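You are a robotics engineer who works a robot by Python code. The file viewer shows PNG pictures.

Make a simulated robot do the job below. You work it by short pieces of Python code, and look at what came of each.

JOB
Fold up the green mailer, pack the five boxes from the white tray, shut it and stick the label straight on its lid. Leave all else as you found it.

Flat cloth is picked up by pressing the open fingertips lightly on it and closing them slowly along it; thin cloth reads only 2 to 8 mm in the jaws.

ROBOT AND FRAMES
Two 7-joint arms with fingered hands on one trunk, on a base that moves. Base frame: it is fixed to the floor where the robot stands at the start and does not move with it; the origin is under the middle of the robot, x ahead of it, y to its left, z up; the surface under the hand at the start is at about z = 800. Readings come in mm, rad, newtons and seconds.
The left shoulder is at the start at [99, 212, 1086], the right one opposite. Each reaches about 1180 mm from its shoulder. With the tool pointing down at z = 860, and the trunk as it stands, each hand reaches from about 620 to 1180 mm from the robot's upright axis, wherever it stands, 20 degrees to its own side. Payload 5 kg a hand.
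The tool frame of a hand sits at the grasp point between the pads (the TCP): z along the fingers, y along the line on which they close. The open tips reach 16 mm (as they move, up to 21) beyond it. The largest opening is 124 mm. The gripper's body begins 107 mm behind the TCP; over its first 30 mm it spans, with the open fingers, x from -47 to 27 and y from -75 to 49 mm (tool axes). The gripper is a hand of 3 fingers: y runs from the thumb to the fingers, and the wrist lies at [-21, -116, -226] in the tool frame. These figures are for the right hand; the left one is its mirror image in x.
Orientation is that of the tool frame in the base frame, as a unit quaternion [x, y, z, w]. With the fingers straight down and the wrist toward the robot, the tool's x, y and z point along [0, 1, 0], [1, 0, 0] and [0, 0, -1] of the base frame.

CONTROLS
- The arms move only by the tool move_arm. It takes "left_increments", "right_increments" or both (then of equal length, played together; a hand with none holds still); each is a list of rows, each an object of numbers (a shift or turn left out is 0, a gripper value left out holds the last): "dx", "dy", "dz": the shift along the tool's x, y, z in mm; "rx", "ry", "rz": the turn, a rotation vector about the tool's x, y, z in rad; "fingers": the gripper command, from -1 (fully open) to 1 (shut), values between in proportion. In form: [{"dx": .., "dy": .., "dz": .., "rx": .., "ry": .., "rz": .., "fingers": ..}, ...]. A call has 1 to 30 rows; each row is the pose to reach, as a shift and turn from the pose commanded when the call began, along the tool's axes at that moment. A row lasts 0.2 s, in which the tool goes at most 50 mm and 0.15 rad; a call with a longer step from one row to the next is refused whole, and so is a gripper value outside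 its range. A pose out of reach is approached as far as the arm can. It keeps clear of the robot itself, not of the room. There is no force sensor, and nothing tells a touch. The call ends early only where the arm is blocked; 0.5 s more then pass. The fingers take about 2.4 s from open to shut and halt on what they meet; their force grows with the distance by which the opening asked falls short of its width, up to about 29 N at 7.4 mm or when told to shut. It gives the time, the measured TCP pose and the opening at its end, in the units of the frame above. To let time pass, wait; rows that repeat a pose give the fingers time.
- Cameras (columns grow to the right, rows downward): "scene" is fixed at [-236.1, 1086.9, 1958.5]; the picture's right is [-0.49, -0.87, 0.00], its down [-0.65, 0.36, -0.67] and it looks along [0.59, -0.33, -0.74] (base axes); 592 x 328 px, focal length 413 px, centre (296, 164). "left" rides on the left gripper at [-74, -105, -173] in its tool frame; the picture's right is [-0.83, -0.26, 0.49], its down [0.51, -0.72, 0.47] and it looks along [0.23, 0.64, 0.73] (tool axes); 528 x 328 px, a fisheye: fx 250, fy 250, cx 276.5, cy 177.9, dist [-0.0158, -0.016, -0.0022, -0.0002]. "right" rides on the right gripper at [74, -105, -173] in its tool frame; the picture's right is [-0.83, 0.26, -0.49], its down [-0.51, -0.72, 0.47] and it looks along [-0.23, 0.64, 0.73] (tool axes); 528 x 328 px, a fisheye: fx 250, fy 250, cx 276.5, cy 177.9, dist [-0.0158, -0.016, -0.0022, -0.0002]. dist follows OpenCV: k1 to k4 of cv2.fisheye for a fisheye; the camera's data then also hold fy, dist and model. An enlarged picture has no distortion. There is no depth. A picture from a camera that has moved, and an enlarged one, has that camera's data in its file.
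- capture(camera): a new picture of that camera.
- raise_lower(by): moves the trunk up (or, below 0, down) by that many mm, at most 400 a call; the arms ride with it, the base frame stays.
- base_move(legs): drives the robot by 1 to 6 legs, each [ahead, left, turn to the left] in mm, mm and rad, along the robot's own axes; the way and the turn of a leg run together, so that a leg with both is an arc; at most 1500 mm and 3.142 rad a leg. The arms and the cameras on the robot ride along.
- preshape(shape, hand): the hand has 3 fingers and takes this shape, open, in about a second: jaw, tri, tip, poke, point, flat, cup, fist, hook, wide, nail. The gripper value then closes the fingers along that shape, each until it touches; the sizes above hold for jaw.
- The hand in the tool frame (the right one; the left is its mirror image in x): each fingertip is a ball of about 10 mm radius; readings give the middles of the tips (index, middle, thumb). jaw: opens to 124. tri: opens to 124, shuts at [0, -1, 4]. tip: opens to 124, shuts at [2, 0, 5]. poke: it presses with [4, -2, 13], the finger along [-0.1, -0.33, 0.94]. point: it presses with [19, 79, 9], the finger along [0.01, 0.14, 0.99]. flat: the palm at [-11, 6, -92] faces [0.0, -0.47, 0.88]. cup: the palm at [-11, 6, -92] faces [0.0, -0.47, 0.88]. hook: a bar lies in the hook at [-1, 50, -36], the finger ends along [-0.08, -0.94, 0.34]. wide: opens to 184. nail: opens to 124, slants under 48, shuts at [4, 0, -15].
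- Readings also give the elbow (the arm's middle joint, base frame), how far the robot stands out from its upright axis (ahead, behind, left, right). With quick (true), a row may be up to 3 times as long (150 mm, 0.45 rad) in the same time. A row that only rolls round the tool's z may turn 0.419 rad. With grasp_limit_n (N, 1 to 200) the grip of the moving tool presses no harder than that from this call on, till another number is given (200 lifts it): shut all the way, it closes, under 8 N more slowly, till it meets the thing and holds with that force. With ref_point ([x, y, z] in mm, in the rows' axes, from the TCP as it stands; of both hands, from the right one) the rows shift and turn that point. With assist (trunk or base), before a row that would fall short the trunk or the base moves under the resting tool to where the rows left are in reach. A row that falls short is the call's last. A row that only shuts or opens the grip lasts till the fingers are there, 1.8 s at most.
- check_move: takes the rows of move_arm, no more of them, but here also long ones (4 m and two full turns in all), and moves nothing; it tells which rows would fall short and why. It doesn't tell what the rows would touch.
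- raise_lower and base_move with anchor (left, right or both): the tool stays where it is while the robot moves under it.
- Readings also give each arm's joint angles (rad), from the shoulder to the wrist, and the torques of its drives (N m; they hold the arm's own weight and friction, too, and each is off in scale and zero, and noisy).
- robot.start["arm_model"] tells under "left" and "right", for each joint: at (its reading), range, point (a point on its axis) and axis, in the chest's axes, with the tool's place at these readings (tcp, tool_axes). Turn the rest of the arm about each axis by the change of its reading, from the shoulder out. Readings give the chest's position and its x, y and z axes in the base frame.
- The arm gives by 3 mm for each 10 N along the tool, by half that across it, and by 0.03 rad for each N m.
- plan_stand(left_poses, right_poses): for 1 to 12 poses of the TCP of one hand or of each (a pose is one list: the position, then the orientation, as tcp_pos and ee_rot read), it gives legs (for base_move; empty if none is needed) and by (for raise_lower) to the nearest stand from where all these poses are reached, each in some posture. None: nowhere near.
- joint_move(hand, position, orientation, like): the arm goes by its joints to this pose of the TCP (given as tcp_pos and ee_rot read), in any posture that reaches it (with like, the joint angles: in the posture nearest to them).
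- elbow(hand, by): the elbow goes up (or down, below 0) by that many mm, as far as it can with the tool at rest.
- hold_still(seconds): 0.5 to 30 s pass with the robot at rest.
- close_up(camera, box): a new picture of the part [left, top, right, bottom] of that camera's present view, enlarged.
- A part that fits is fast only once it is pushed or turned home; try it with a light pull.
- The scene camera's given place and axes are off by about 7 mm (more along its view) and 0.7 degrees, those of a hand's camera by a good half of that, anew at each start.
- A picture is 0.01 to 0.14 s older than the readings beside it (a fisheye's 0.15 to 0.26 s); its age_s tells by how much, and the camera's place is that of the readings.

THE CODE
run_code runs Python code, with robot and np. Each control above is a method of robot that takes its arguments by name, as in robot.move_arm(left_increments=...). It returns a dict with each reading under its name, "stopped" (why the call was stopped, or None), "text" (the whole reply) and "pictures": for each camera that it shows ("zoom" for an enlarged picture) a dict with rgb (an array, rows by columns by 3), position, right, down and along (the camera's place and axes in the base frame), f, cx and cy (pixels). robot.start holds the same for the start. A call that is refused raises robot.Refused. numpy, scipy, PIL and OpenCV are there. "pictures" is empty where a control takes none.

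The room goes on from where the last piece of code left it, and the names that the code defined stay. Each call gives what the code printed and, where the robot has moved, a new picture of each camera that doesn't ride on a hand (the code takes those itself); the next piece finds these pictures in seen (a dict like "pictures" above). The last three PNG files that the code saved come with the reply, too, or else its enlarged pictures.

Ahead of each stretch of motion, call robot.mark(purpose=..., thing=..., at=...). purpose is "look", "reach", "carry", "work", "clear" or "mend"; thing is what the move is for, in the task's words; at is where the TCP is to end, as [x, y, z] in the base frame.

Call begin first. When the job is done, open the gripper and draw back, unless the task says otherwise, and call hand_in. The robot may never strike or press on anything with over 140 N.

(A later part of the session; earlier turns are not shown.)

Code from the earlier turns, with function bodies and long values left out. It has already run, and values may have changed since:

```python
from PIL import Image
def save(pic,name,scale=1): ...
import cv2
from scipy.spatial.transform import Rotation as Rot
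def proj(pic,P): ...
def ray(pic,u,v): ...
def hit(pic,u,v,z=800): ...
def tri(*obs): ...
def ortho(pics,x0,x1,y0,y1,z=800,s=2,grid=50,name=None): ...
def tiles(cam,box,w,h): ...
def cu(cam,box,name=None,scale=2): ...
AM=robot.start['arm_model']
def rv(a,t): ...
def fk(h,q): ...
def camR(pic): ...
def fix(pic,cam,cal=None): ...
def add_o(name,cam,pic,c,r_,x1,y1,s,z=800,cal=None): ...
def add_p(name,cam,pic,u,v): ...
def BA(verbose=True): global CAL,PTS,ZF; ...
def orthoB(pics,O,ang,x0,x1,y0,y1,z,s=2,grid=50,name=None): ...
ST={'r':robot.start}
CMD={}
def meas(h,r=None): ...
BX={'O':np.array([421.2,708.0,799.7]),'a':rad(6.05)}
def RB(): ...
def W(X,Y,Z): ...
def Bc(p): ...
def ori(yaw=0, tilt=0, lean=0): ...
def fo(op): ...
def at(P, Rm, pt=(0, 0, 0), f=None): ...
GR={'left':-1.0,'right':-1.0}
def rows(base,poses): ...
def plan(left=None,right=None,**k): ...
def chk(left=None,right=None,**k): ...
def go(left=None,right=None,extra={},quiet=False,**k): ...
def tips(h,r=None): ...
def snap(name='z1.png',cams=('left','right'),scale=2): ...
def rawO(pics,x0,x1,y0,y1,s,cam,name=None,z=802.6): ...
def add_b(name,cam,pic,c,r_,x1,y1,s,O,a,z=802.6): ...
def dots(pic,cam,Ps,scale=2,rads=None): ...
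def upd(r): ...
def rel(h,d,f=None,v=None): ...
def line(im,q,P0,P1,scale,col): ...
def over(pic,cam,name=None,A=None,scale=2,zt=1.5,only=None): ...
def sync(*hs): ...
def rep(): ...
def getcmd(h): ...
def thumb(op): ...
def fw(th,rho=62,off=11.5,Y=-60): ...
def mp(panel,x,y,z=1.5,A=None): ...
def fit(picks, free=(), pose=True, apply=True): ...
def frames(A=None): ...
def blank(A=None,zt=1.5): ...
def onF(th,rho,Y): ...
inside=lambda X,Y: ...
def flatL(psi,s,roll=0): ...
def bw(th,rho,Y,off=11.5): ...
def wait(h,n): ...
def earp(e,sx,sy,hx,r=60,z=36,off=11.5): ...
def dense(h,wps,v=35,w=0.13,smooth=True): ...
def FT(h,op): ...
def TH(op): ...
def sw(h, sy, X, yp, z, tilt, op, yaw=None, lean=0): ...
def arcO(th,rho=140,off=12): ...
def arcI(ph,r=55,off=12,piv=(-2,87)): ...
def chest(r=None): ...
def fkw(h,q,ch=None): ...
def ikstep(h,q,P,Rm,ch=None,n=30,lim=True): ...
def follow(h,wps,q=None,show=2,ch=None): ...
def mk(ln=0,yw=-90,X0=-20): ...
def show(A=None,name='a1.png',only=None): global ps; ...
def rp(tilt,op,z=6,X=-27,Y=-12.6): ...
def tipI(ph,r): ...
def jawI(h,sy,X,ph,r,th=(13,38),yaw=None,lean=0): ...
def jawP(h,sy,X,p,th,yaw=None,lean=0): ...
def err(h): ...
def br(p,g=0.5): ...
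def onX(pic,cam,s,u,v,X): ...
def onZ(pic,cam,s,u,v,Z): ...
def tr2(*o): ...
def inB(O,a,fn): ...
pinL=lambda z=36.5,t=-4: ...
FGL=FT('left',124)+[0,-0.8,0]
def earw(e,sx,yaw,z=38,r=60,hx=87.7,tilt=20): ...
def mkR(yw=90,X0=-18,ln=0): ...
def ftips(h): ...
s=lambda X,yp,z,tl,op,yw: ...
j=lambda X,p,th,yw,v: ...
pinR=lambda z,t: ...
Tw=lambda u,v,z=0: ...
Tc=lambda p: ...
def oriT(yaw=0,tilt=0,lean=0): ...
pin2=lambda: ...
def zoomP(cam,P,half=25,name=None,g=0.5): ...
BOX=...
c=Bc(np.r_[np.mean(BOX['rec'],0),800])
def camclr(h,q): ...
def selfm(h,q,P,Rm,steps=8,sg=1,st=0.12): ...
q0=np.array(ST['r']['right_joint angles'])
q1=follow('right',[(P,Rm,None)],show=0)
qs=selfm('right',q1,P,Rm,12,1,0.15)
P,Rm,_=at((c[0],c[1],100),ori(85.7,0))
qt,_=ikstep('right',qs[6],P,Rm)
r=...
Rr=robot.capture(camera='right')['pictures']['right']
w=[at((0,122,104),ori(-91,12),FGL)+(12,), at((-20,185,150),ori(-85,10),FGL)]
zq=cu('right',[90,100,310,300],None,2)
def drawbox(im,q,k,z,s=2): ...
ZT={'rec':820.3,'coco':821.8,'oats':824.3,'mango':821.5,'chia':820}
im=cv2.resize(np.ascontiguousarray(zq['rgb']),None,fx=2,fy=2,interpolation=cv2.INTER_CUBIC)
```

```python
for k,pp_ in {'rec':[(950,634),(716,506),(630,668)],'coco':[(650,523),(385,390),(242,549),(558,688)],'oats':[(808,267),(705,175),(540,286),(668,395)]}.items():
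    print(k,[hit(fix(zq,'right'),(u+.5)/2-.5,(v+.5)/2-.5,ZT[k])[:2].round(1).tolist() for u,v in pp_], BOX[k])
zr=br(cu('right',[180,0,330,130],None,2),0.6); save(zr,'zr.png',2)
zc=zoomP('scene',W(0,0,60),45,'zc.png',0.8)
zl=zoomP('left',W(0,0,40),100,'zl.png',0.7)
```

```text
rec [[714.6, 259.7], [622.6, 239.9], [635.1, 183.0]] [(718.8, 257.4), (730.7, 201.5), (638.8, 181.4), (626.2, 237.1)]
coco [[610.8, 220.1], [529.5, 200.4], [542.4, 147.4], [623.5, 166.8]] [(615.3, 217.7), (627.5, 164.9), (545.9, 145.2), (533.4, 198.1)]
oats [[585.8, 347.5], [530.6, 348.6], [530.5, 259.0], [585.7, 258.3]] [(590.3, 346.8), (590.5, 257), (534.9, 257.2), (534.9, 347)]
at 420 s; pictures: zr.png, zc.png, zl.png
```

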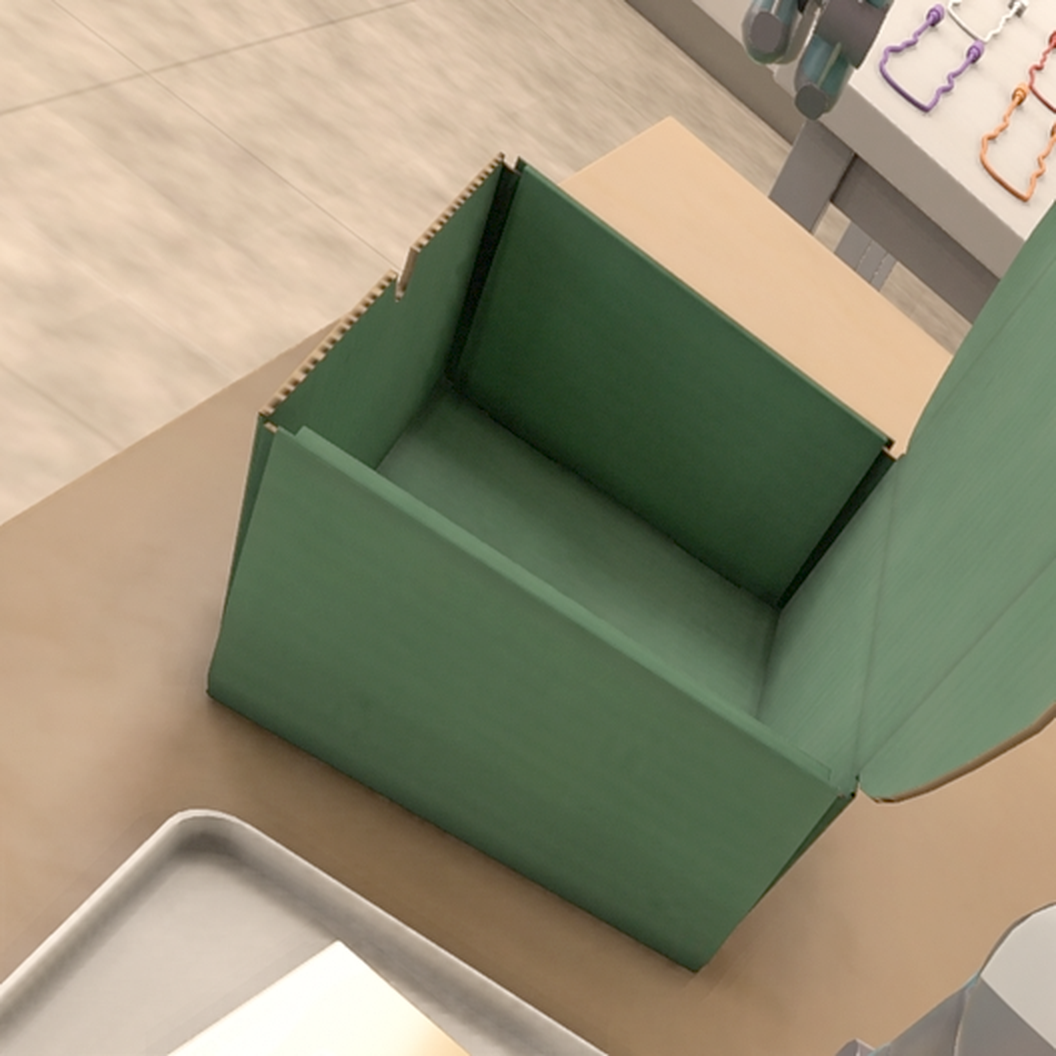

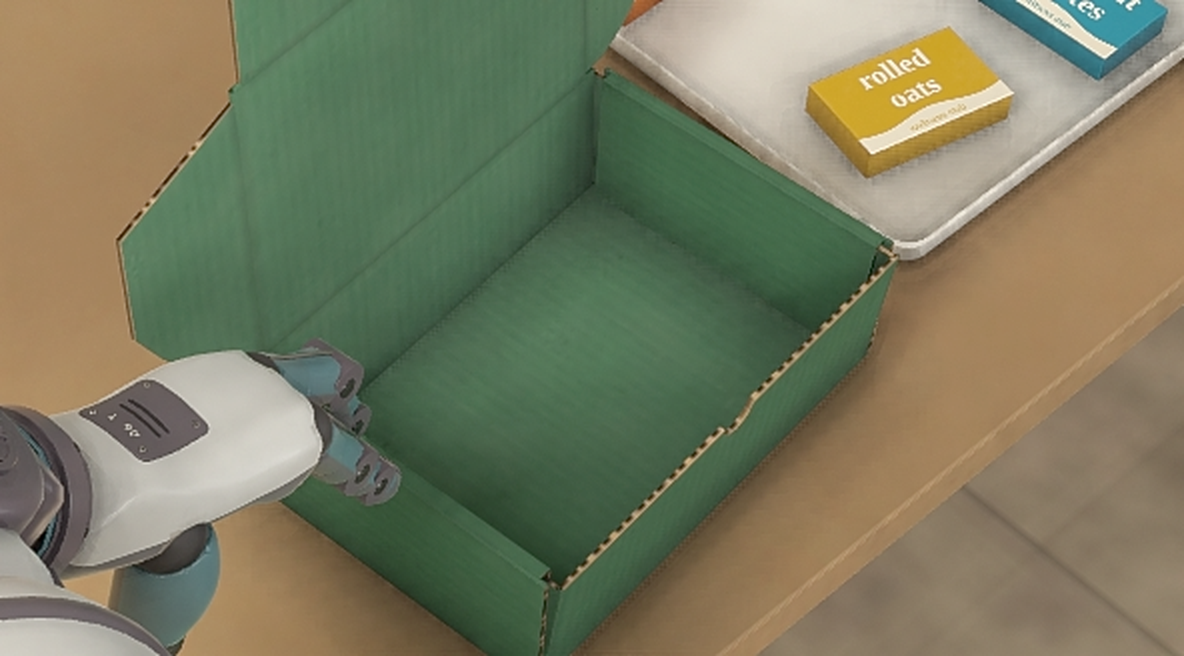

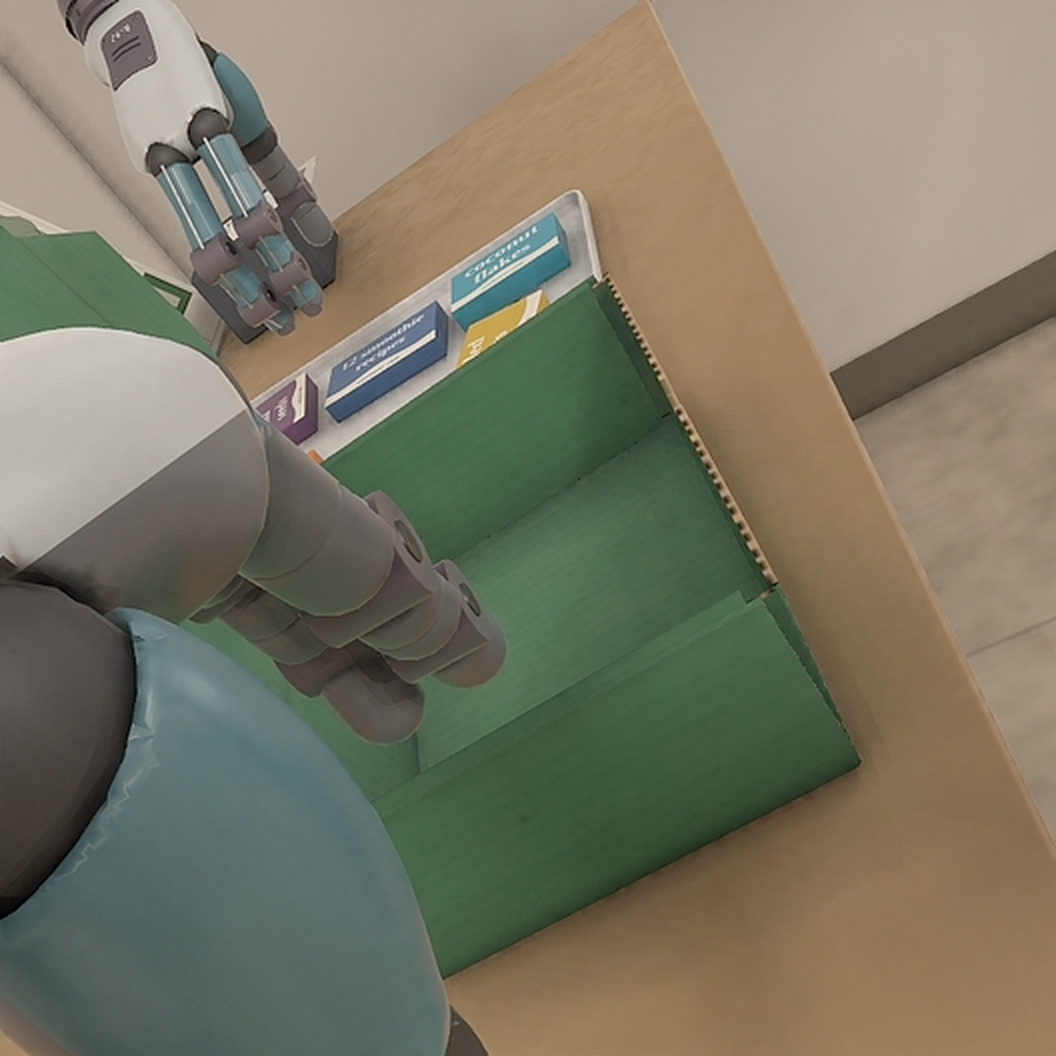

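```python
pk=[(zr,'right',2,209,693,'base',-86,-129,0),(zr,'right',2,696,971,'base',86,-129,0),(zr,'right',2,262,414,'F',-165.5,-125.5,1.5),(zr,'right',2,502,156,'F',-165.5,125.5,1.5),
(zl,'left',2,859,765,'base',-86,129,0),(zl,'left',2,776,584,'F',-165.5,125.5,1.5),(zl,'left',2,606,277,'F',-165.5,-125.5,1.5),
(zc,'scene',2,559,588,'F',-165.5,125.5,1.5),(zc,'scene',2,896,257,'F',-165.5,-125.5,1.5),(zc,'scene',2,119,241,'dL',298,190,3),(zc,'scene',2,133,338,'dL',237.5,190,3)]
fit(pk,free=('F','B'))
over(zr,'right','o1.png',only=['base','F','B','lid','oL','oR','dR','dL'])
over(zc,'scene','o2.png',only=['base','F','B','lid','oL','oR','dR','dL'])
# boxes: measured offset from the right camera
OFF=np.array([-4.0,1.8])
BC={k:np.mean(v,0)+OFF for k,v in BOX.items()}
for k in BC: print(k,Bc(np.r_[BC[k],800]).round(1))
```

```text
shift [ 0.7 13.3  2.4] {'F': 85.9, 'B': 84.8} res [2.4 5.2 2.4 5.4 3.4 0.5 4.7 1.9 2.3 1.9 2. ]
pose [478.3 561.5 800. ] 18.982193722307347
rec [  74.9 -385.6    0. ]
coco [ -30.2 -389.6    0. ]
oats [  -7.9 -269.8    0. ]
mango [ 162.7 -266.7    0. ]
chia [ 169.3 -409.9    0. ]
at 420 s; pictures: o1.png, o2.png
```

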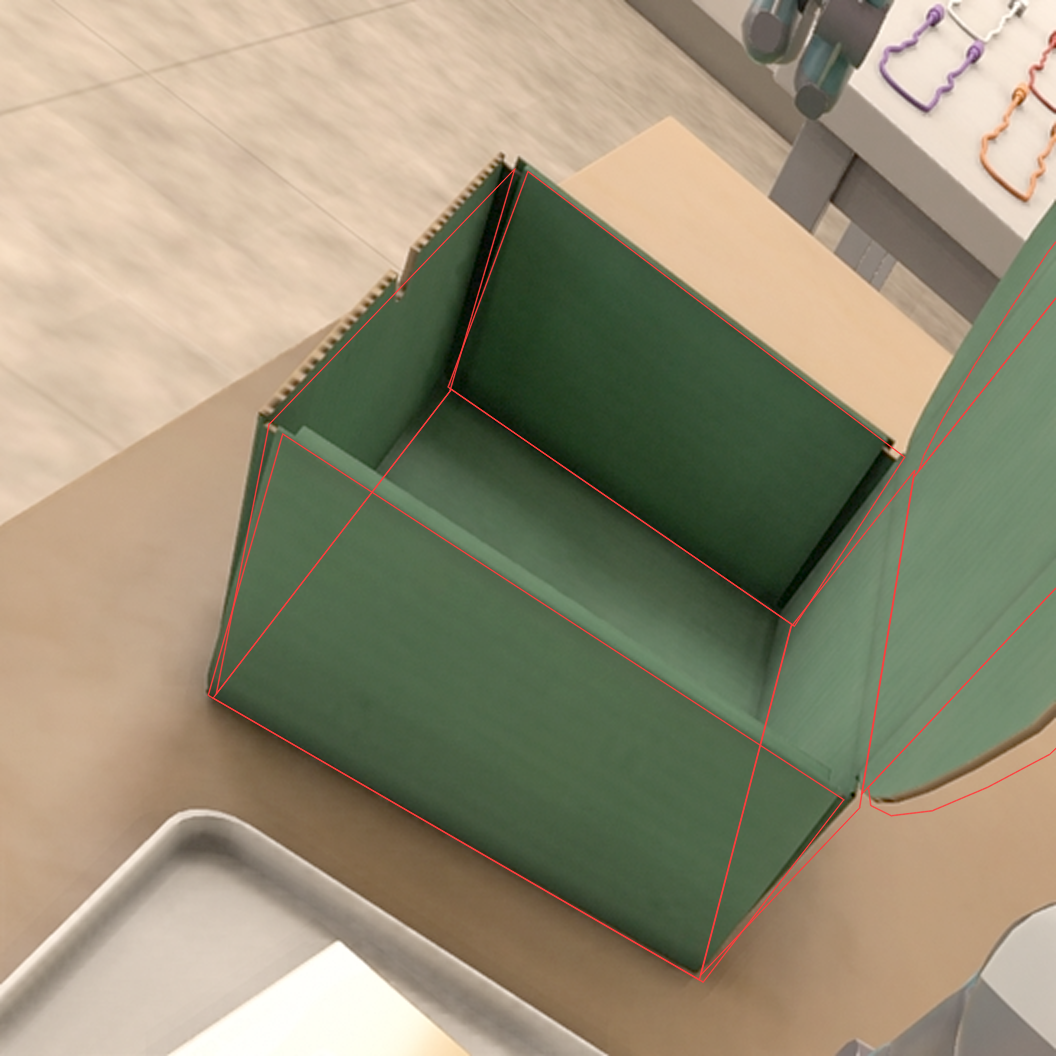

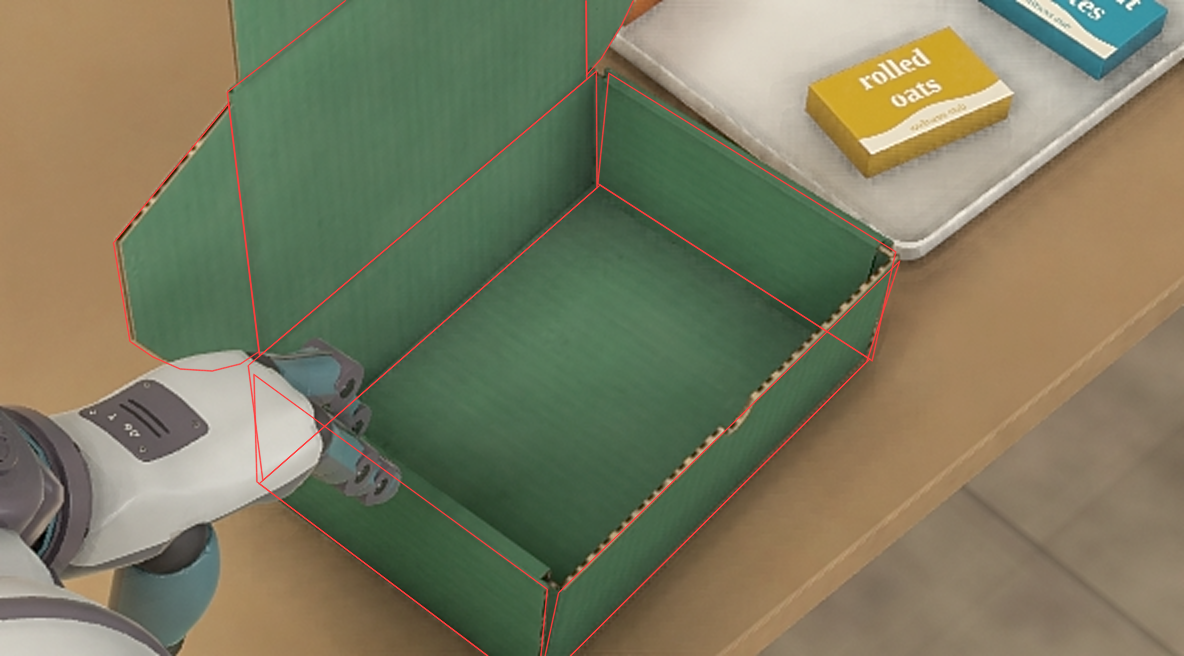

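```python
HD={'rec':102.3,'coco':103.5,'oats':-0.5,'mango':103.2,'chia':19.5}
def bpos(k): 
    p=Bc(np.r_[BC[k],800]); return p[0],p[1],HD[k]-np.degrees(BX['a'])
GP=(-1,0,0)
def grip(h,lim=15,n=3):
    r=upd(robot.move_arm(**{h+'_increments':[{'fingers':1}]*n},grasp_limit_n=lim)); GR[h]=1; return r[h+'_opening']
X,Y,yw=bpos('rec')
w=[at((X,Y,50),ori(yw),GP,fo(80)),at((X,Y,19),ori(yw),GP,fo(78))+(14,)]
robot.mark(purpose='reach',thing='box "12 smoothie recipes"',at=w[-1][0].round(0).tolist())
go(right=w); print(tips('right').round(1))
print(grip('right',15,1)); print(tips('right').round(1), err('right'))
Rr=robot.capture(camera='right')['pictures']['right']; save(Rr,'r.png',2)
```

```text
t 421.6
left B [-22.9 243.4 141.8] err [-2.   0.6  0.4] [-0.1  0.1  0.1] open 118.8 q [1.92, 1.46, -1.61, 1.72, 2.34, -1.08, -1.33] elb [-411.  564.  420.]
right B [  76.1 -385.4   19.7] err [1.6 0.3 0.7] [ 0.1 -0.1 -0.1] open 78.4 q [1.77, 0.6, -1.48, 1.13, 2.02, -1.18, -1.3] elb [-341. -611.  319.]
drift {'left': array([0., 0., 0.]), 'right': array([ 0.6, -0.1, -0. ])}
[[  73.9 -335.9   15.5]
 [  96.8 -338.8   14.5]
 [  69.9 -435.    15.3]]
54.2
[[  71.8 -349.3   14.5]
 [  94.9 -352.    15.7]
 [  71.8 -425.7   16.4]] [1.6 0.7 1.1]
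at 423 s; pictures: scene, r.png
```

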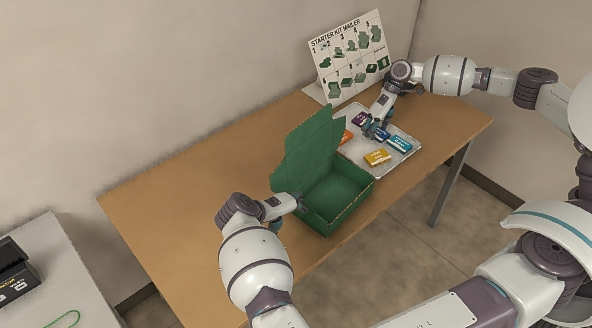

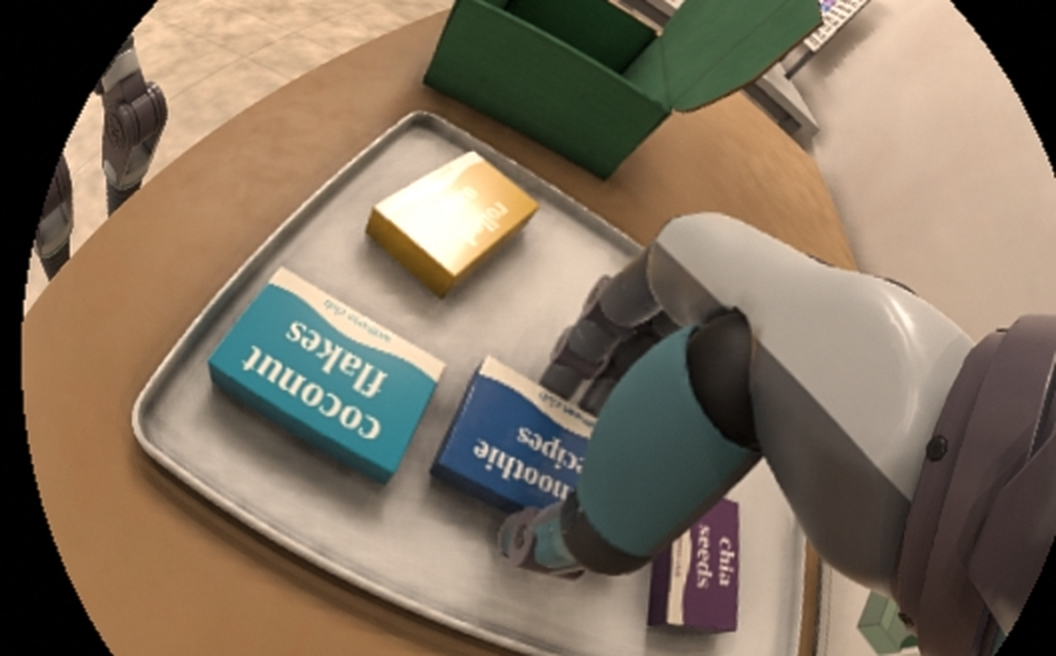

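```python
def carry(k,X1,Y1,Z1,yw1,zh=128,via=None):
    X,Y,yw=bpos(k)
    w=[at((X,Y,45),ori(yw),GP)+(20,)]+(via or [at((X*0.45,max(Y+50,-330),112),ori((yw*2+yw1)/3),GP)])+[at((X1,-215,zh),ori(yw1),GP),at((X1,Y1-14,zh-2),ori(yw1),GP),at((X1,Y1,max(Z1+22,88)),ori(yw1),GP)+(30,),at((X1,Y1,Z1+10),ori(yw1),GP)+(28,),at((X1,Y1,Z1),ori(yw1),GP)+(7,)]
    return w
w=carry('rec',-1,41,20,90)
r=chk(right=w)
robot.mark(purpose='carry',thing='box "12 smoothie recipes" into the mailer',at=w[-1][0].round(0).tolist())
if 'every row' in r['text']:
    go(right=w); print(tips('right').round(1))
    ps=snap()
```

```text
20 rows: every row is in reach
right fingertips at the last pose, as now bent (base frame): [[444.0, 630.0, 815.0], [466.0, 638.0, 815.0], [476.0, 561.0, 816.0]]
t 428.0
left B [-22.9 242.9 142.6] err [-1.9  0.   1.2] [-0.1  0.1  0.1] open 118.8 q [1.92, 1.46, -1.61, 1.72, 2.34, -1.08, -1.33] elb [-411.  564.  420.]
right B [-2.  40.7 20.3] err [ 0.1 -0.5  0.3] [ 0.   0.1 -0.2] open 49.9 q [1.81, 0.16, -1.63, 1.37, 1.77, -0.9, -0.72] elb [-239. -432.  317.]
drift {'left': array([0., 0., 0.]), 'right': array([-0.1,  0.2,  0. ])}
[[-9.8 75.  15.1]
 [12.8 74.8 15.7]
 [-2.1  1.4 16.1]]
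at 428 s; pictures: scene, z1.png
```

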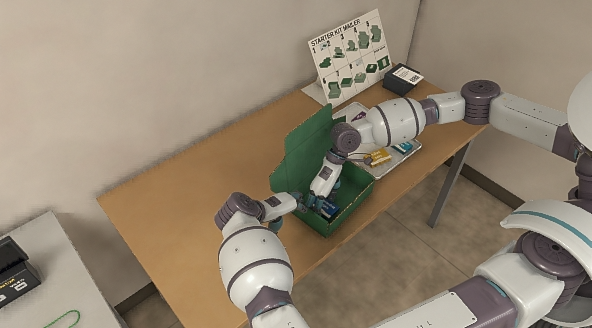

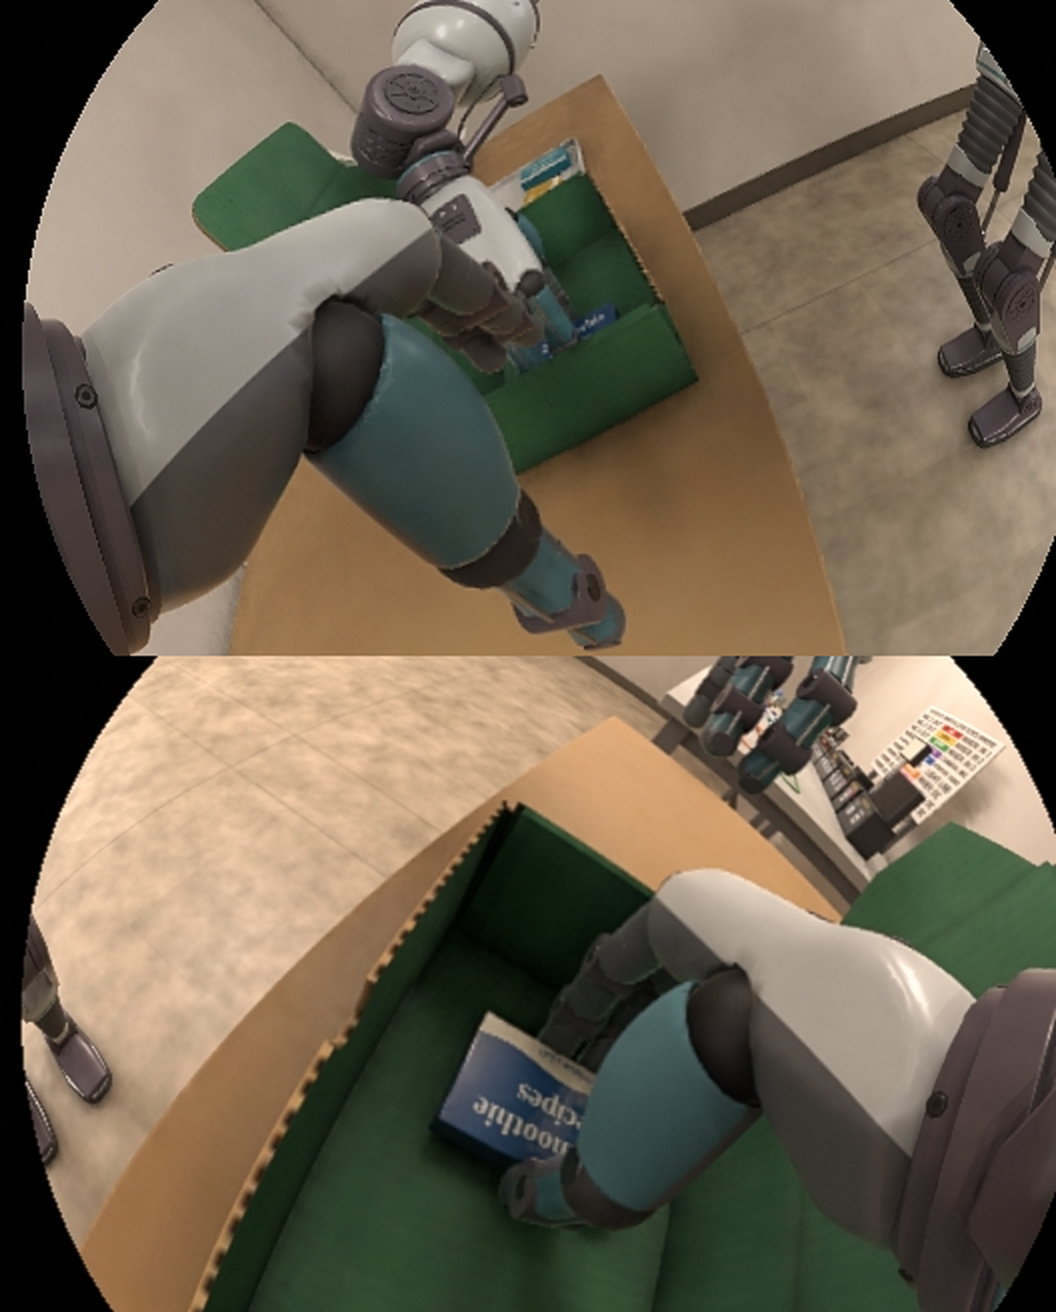

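```python
def release(h,op):
    r=upd(robot.move_arm(**{h+'_increments':[{'fingers':fo(op)}]})); GR[h]=fo(op); return r[h+'_opening']
def fetch(k,X1,Y1,yw1,op,zg,zh=122,via=None):
    X,Y,yw=bpos(k)
    return [at((X1,Y1,92),ori(yw1),GP),at((X1,Y1-18,zh),ori(yw1),GP),at((X1,-215,zh),ori(yw1),GP,fo(op))]+(via or [])+[at((X,Y+12,90),ori(yw),GP,fo(op)),at((X,Y,48),ori(yw),GP,fo(op))+(28,),at((X,Y,zg),ori(yw),GP,fo(op))+(14,)]
robot.mark(purpose='clear',thing='box "12 smoothie recipes"',at=W(-1,41,92).round(0).tolist())
print(release('right',76))
w=fetch('coco',-1,41,90,76,18.5)
r=chk(right=w)
if 'every row' in r['text']:
    robot.mark(purpose='reach',thing='box "coconut flakes"',at=w[-1][0].round(0).tolist())
    go(right=w); print(tips('right').round(1))
    zc=zoomP('scene',W(0,-130,40),62,'zc.png',0.8)
    Rr=robot.capture(camera='right')['pictures']['right']; save(Rr,'r.png',2)
```

```text
78.5
19 rows: every row is in reach
right fingertips at the last pose, as now bent (base frame): [[556.0, 228.0, 814.0], [579.0, 236.0, 815.0], [587.0, 135.0, 815.0]]
t 434.0
left B [-24.3 242.8 143.3] err [-3.4 -0.1  1.9] [-0.1  0.1  0.1] open 118.8 q [1.92, 1.46, -1.61, 1.72, 2.34, -1.08, -1.33] elb [-412.  567.  419.]
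right B [ -32.2 -390.4   19.5] err [-1.  -1.   0.7] [0.1 0.1 0.3] open 76.9 q [1.76, 0.82, -1.53, 1.51, 1.99, -1.08, -1.19] elb [-415. -678.  331.]
drift {'left': array([0., 0., 0.]), 'right': array([-0.1,  0.1,  0.3])}
[[ -35.4 -341.8   14.8]
 [ -13.3 -344.    15.8]
 [ -37.1 -439.7   15.7]]
at 434 s; pictures: scene, zc.png, r.png
```

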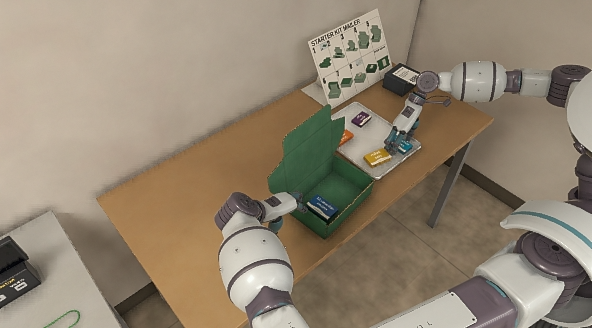

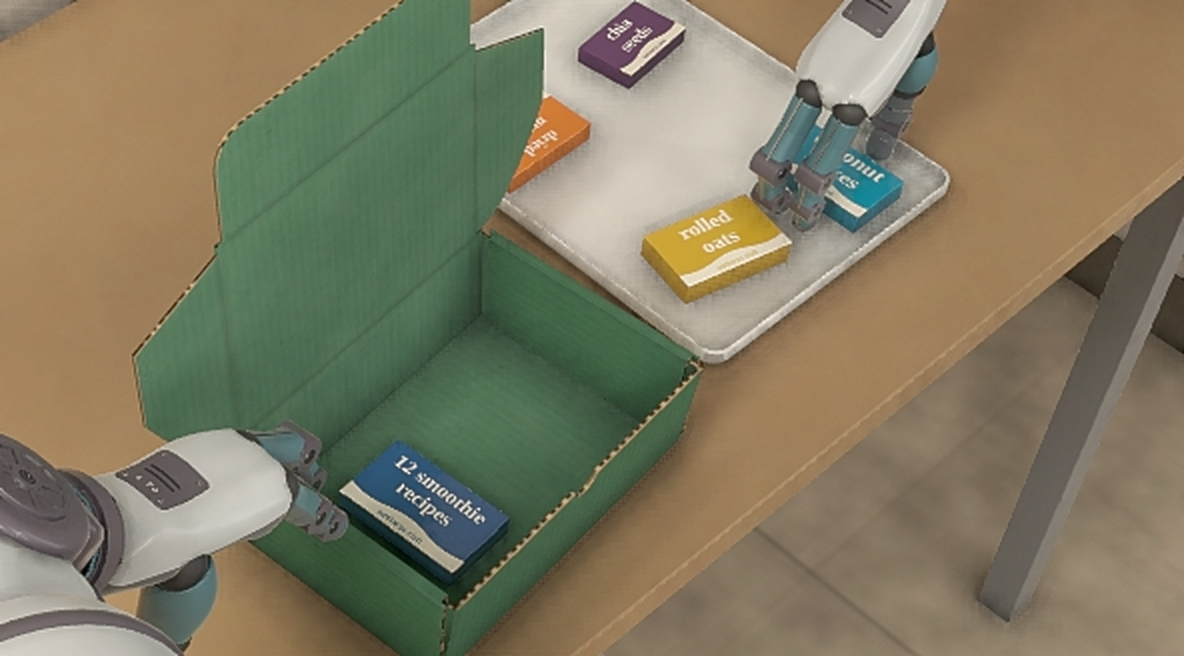

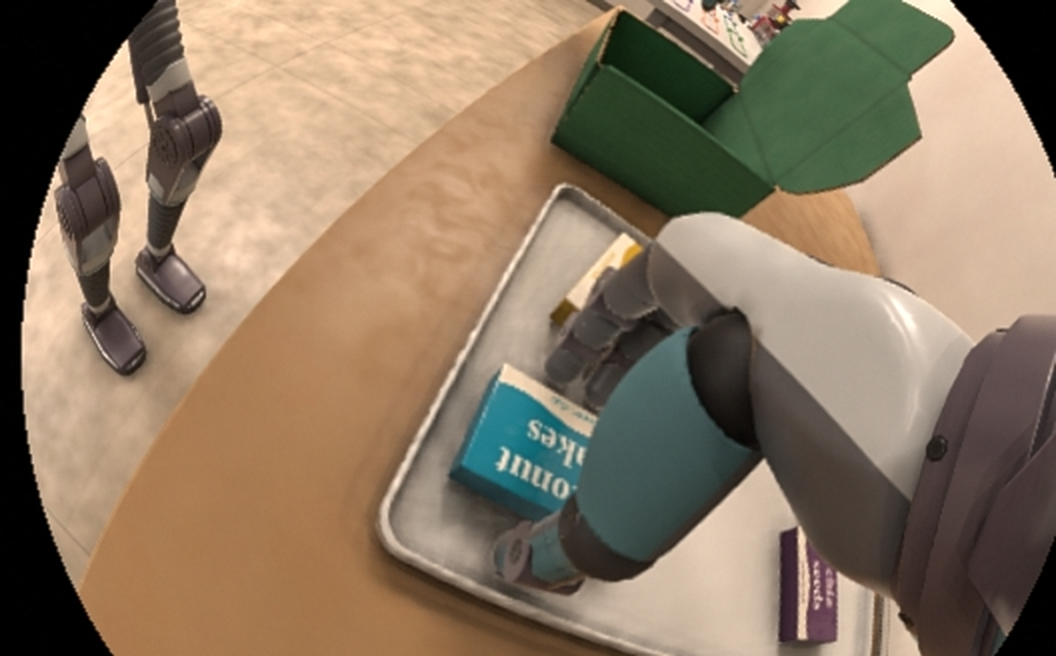

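```python
print(grip('right',12,1))
zc=zoomP('scene',W(0,0,60),45,None,0.8)
over(zc,'scene','o2.png',only=['base','F','B','lid','oL','oR','dR','dL'])
zr=zoomP('right',W(0,-60,100),85,None,0.6)
over(zr,'right','o1.png',only=['base','F','B','lid','oL','oR','dR','dL','tuck'])
```

```text
67.0
at 435 s; pictures: scene, o2.png, o1.png
```

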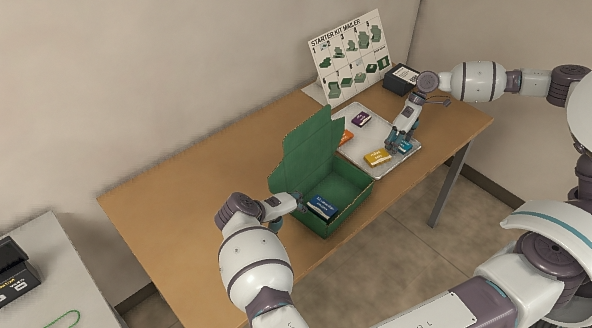

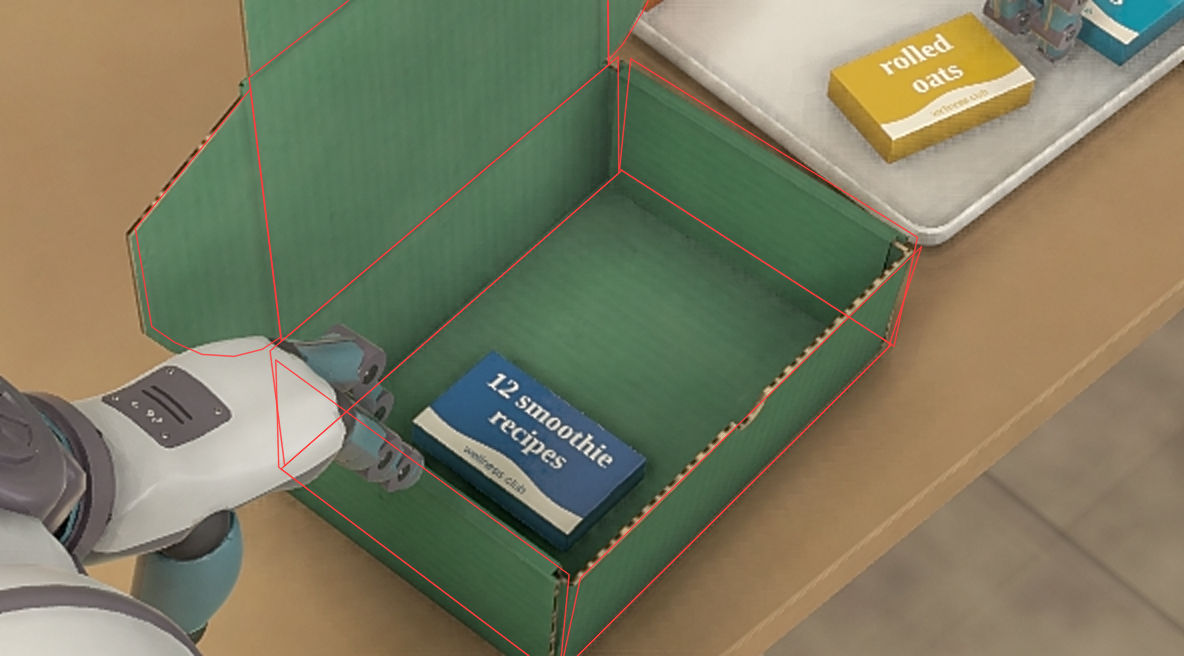

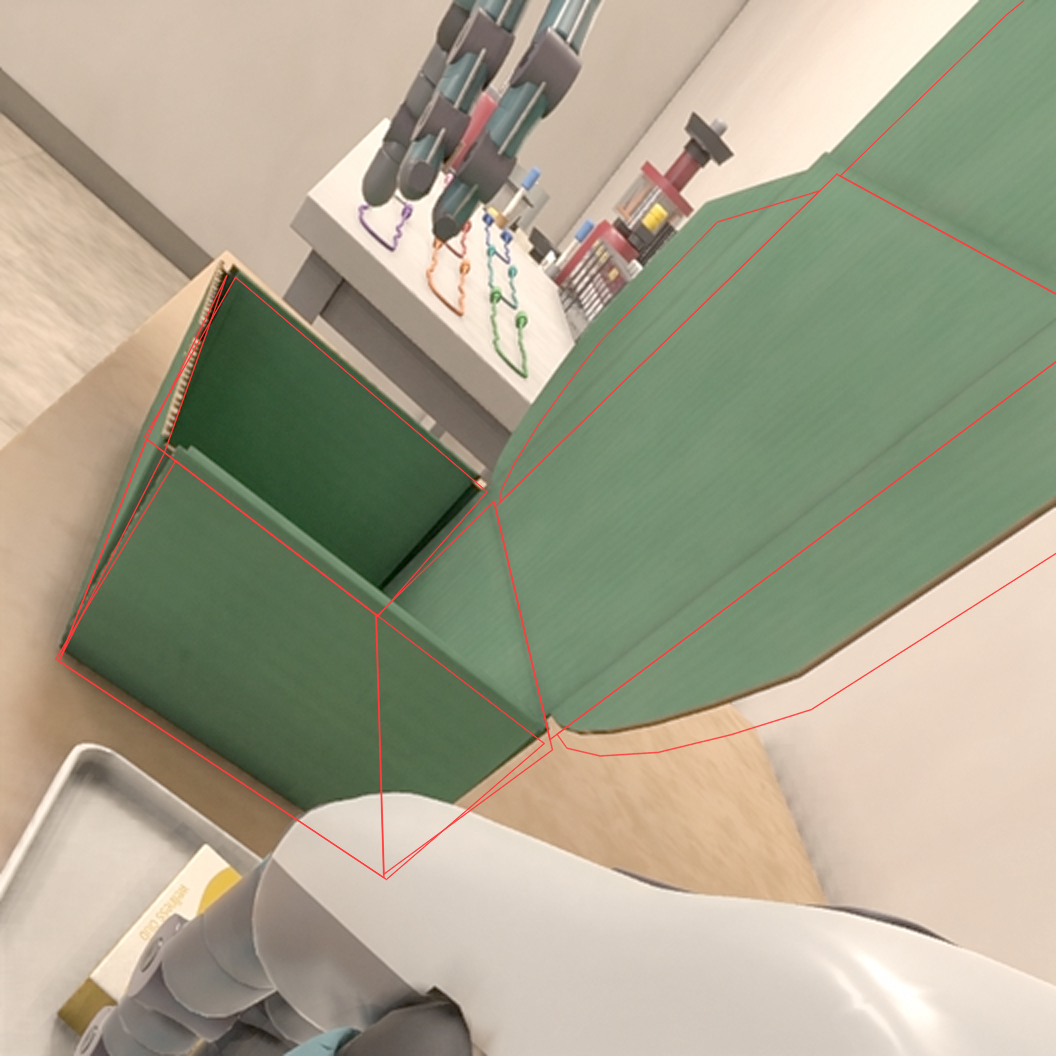

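```python
print(ftips('right').round(1))
r=robot.capture(camera='right'); print(r.keys()); 
zq=zoomP('right',W(-30,-390,20),75,'zq.png',0.8)
pk=[(zr,'right',2,62,648,'base',-86,-129,0),(zr,'right',2,166,436,'F',-165.5,-125.5,1.5),(zr,'right',2,226,264,'F',-165.5,125.5,1.5),(zr,'right',2,552,716,'B',166,-122,1.5),(zr,'right',2,826,154,'lid',330.5,118,3),(zr,'right',2,800,675,'dR',237.5,-190,3),
(zc,'scene',2,571,584,'F',-165.5,125.5,1.5),(zc,'scene',2,911,246,'F',-165.5,-125.5,1.5),(zc,'scene',2,130,236,'dL',298,190,3),(zc,'scene',2,145,333,'dL',237.5,190,3),(zc,'scene',2,241,84,'lid',330.5,118,3)]
fit(pk,free=('F','B','lid','dL','dR'))
print([onZ(zc,'scene',2,u,v,21.3).round(0) for u,v in [(494,351),(645,455),(567,535),(413,420)]])
```

```text
[[ -35.4 -344.7   14. ]
 [ -12.  -350.6   14. ]
 [ -35.3 -433.6   15. ]]
dict_keys(['stopped', 'text', 'taken', 'pictures'])
shift [0.3 6.3 0.1] {'F': 85.7, 'B': 88.1, 'lid': -3.8, 'dL': -3.1, 'dR': -0.1} res [3.5 3.  2.9 5.6 2.8 2.6 1.4 3.6 1.9 2.  3.4]
pose [476.6 567.6 800. ] 19.101967378458408
[array([46., 12., 21.]), array([-46.,  12.,  21.]), array([-48.,  71.,  21.]), array([47., 69., 21.])]
at 435 s; pictures: scene, zq.png
```

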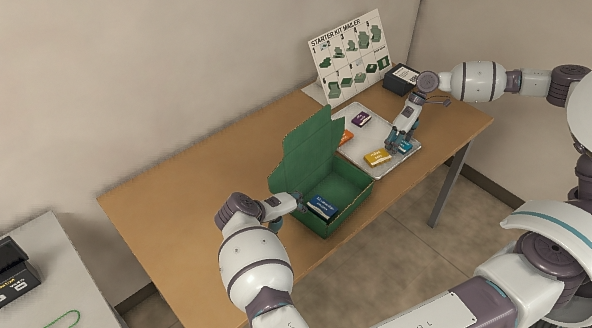

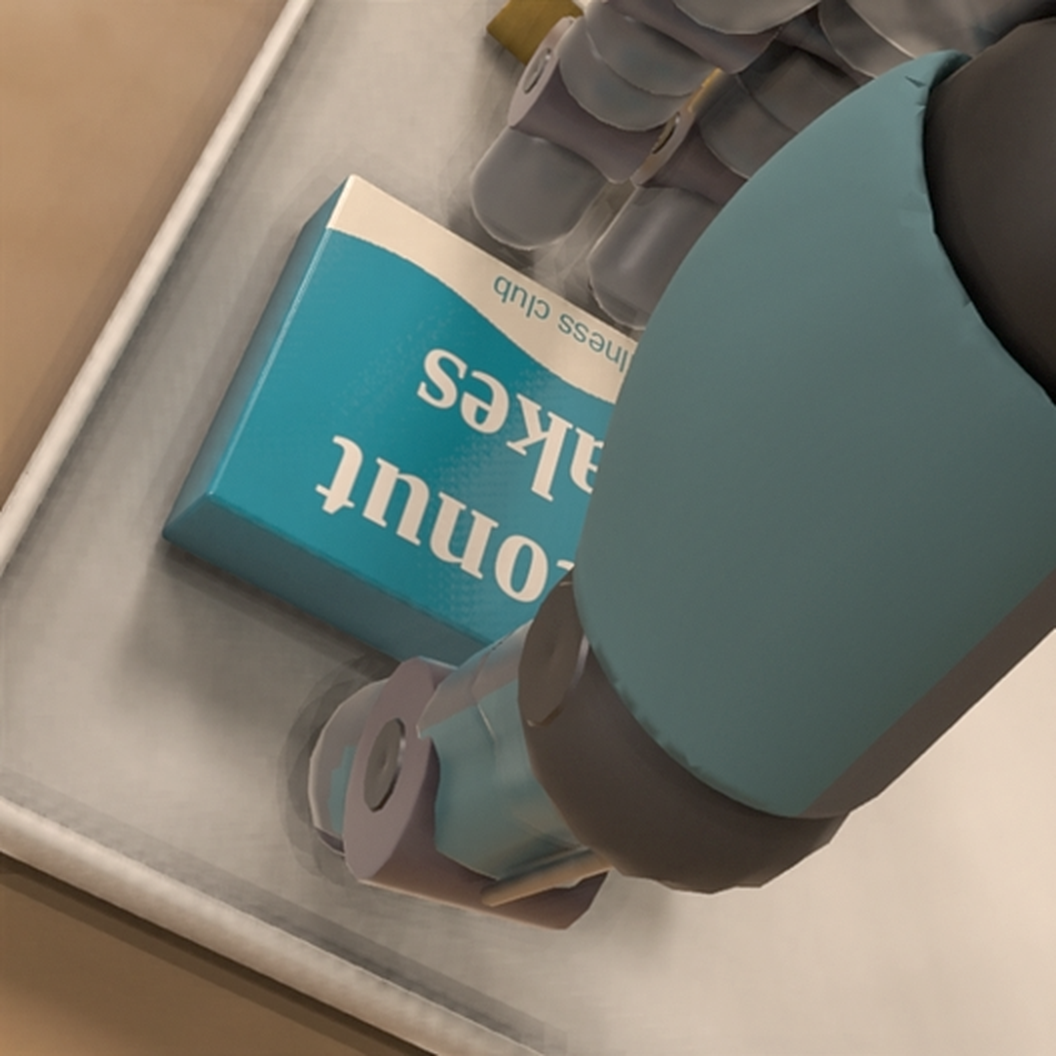

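```python
go(right=[rel('right',(0,0,2.2),1)],extra={'grasp_limit_n':15},quiet=True)
print(grip('right',15,1)); print(tips('right').round(1), err('right'))
zq=zoomP('right',W(-30,-395,20),75,'zq.png',0.8)
```

```text
47.2
[[ -38.7 -363.4   16.5]
 [ -14.2 -364.4   15.7]
 [ -37.  -432.3   17.1]] [-1.   1.   0.1]
at 436 s; pictures: scene, zq.png
```

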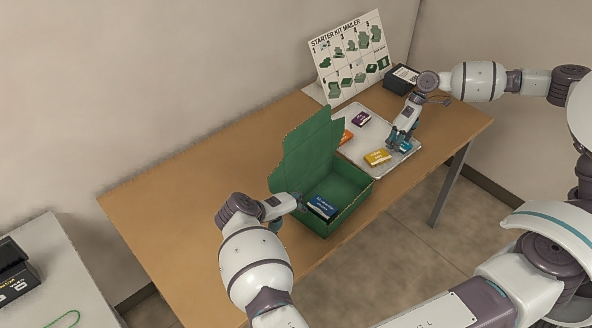

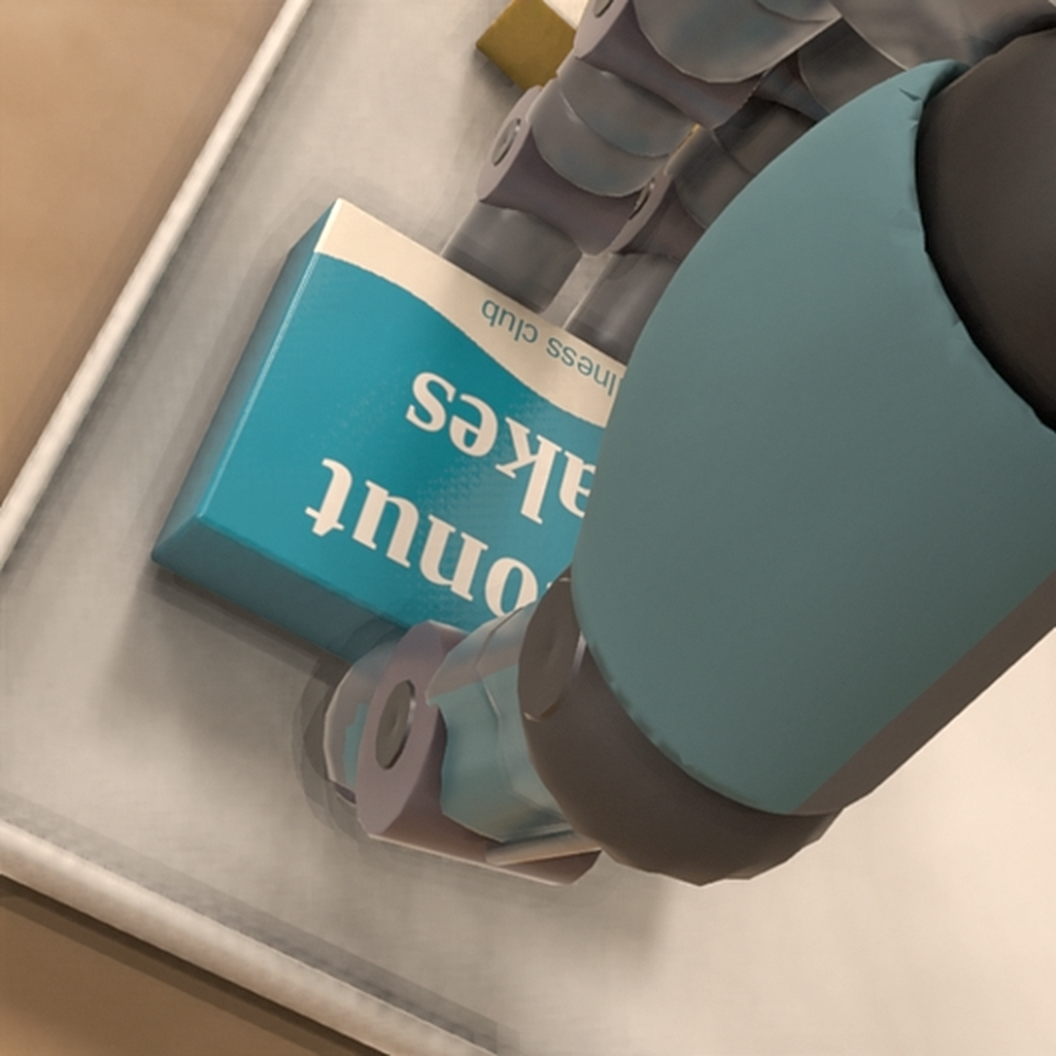

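```python
def carry(k,X1,Y1,Z1,yw1,zh=128,via=None):
    p=Bc(CMD['right'][0]); X,Y=p[:2]; yw=bpos(k)[2]
    return [(CMD['right'][0]+[0,0,26],CMD['right'][1],None,20)]+(via or [at((X*0.45,max(Y+50,-330),112),ori((yw*2+yw1)/3),GP)])+[at((X1,-215,zh),ori(yw1),GP),at((X1,Y1-14,zh-2),ori(yw1),GP),at((X1,Y1,max(Z1+30,88)),ori(yw1),GP)+(30,),at((X1,Y1,Z1+10),ori(yw1),GP)+(25,),at((X1,Y1,Z1),ori(yw1),GP)+(6,)]
w=carry('coco',-2,42,40.5,90)
r=chk(right=w)
robot.mark(purpose='carry',thing='box "coconut flakes" into the mailer',at=w[-1][0].round(0).tolist())
if 'every row' in r['text']:
    go(right=w); print(tips('right').round(1))
    zq=zoomP('right',W(-20,40,30),75,'zq.png',0.7)
    zl=zoomP('left',W(0,40,30),50,'zl.png',0.7)
```

```text
19 rows: every row is in reach
right fingertips at the last pose, as now bent (base frame): [[442.0, 633.0, 835.0], [464.0, 642.0, 835.0], [472.0, 570.0, 836.0]]
t 440.3
left B [-23.8 236.5 142.8] err [-3.  -0.1  1.4] [-0.1  0.1  0.1] open 118.8 q [1.92, 1.46, -1.61, 1.72, 2.34, -1.08, -1.33] elb [-409.  557.  417.]
right B [-3.2 42.9 39.8] err [ 0.   1.2 -0.4] [-0.1 -0.1 -0.2] open 46.1 q [1.84, 0.15, -1.64, 1.38, 1.78, -0.9, -0.69] elb [-236. -432.  330.]
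drift {'left': array([0., 0., 0.]), 'right': array([-0.2, -0.3, -0.3])}
[[-12.3  74.9  34.2]
 [ 13.3  74.   34.7]
 [ -3.5   5.   36. ]]
at 440 s; pictures: scene, zq.png, zl.png
```

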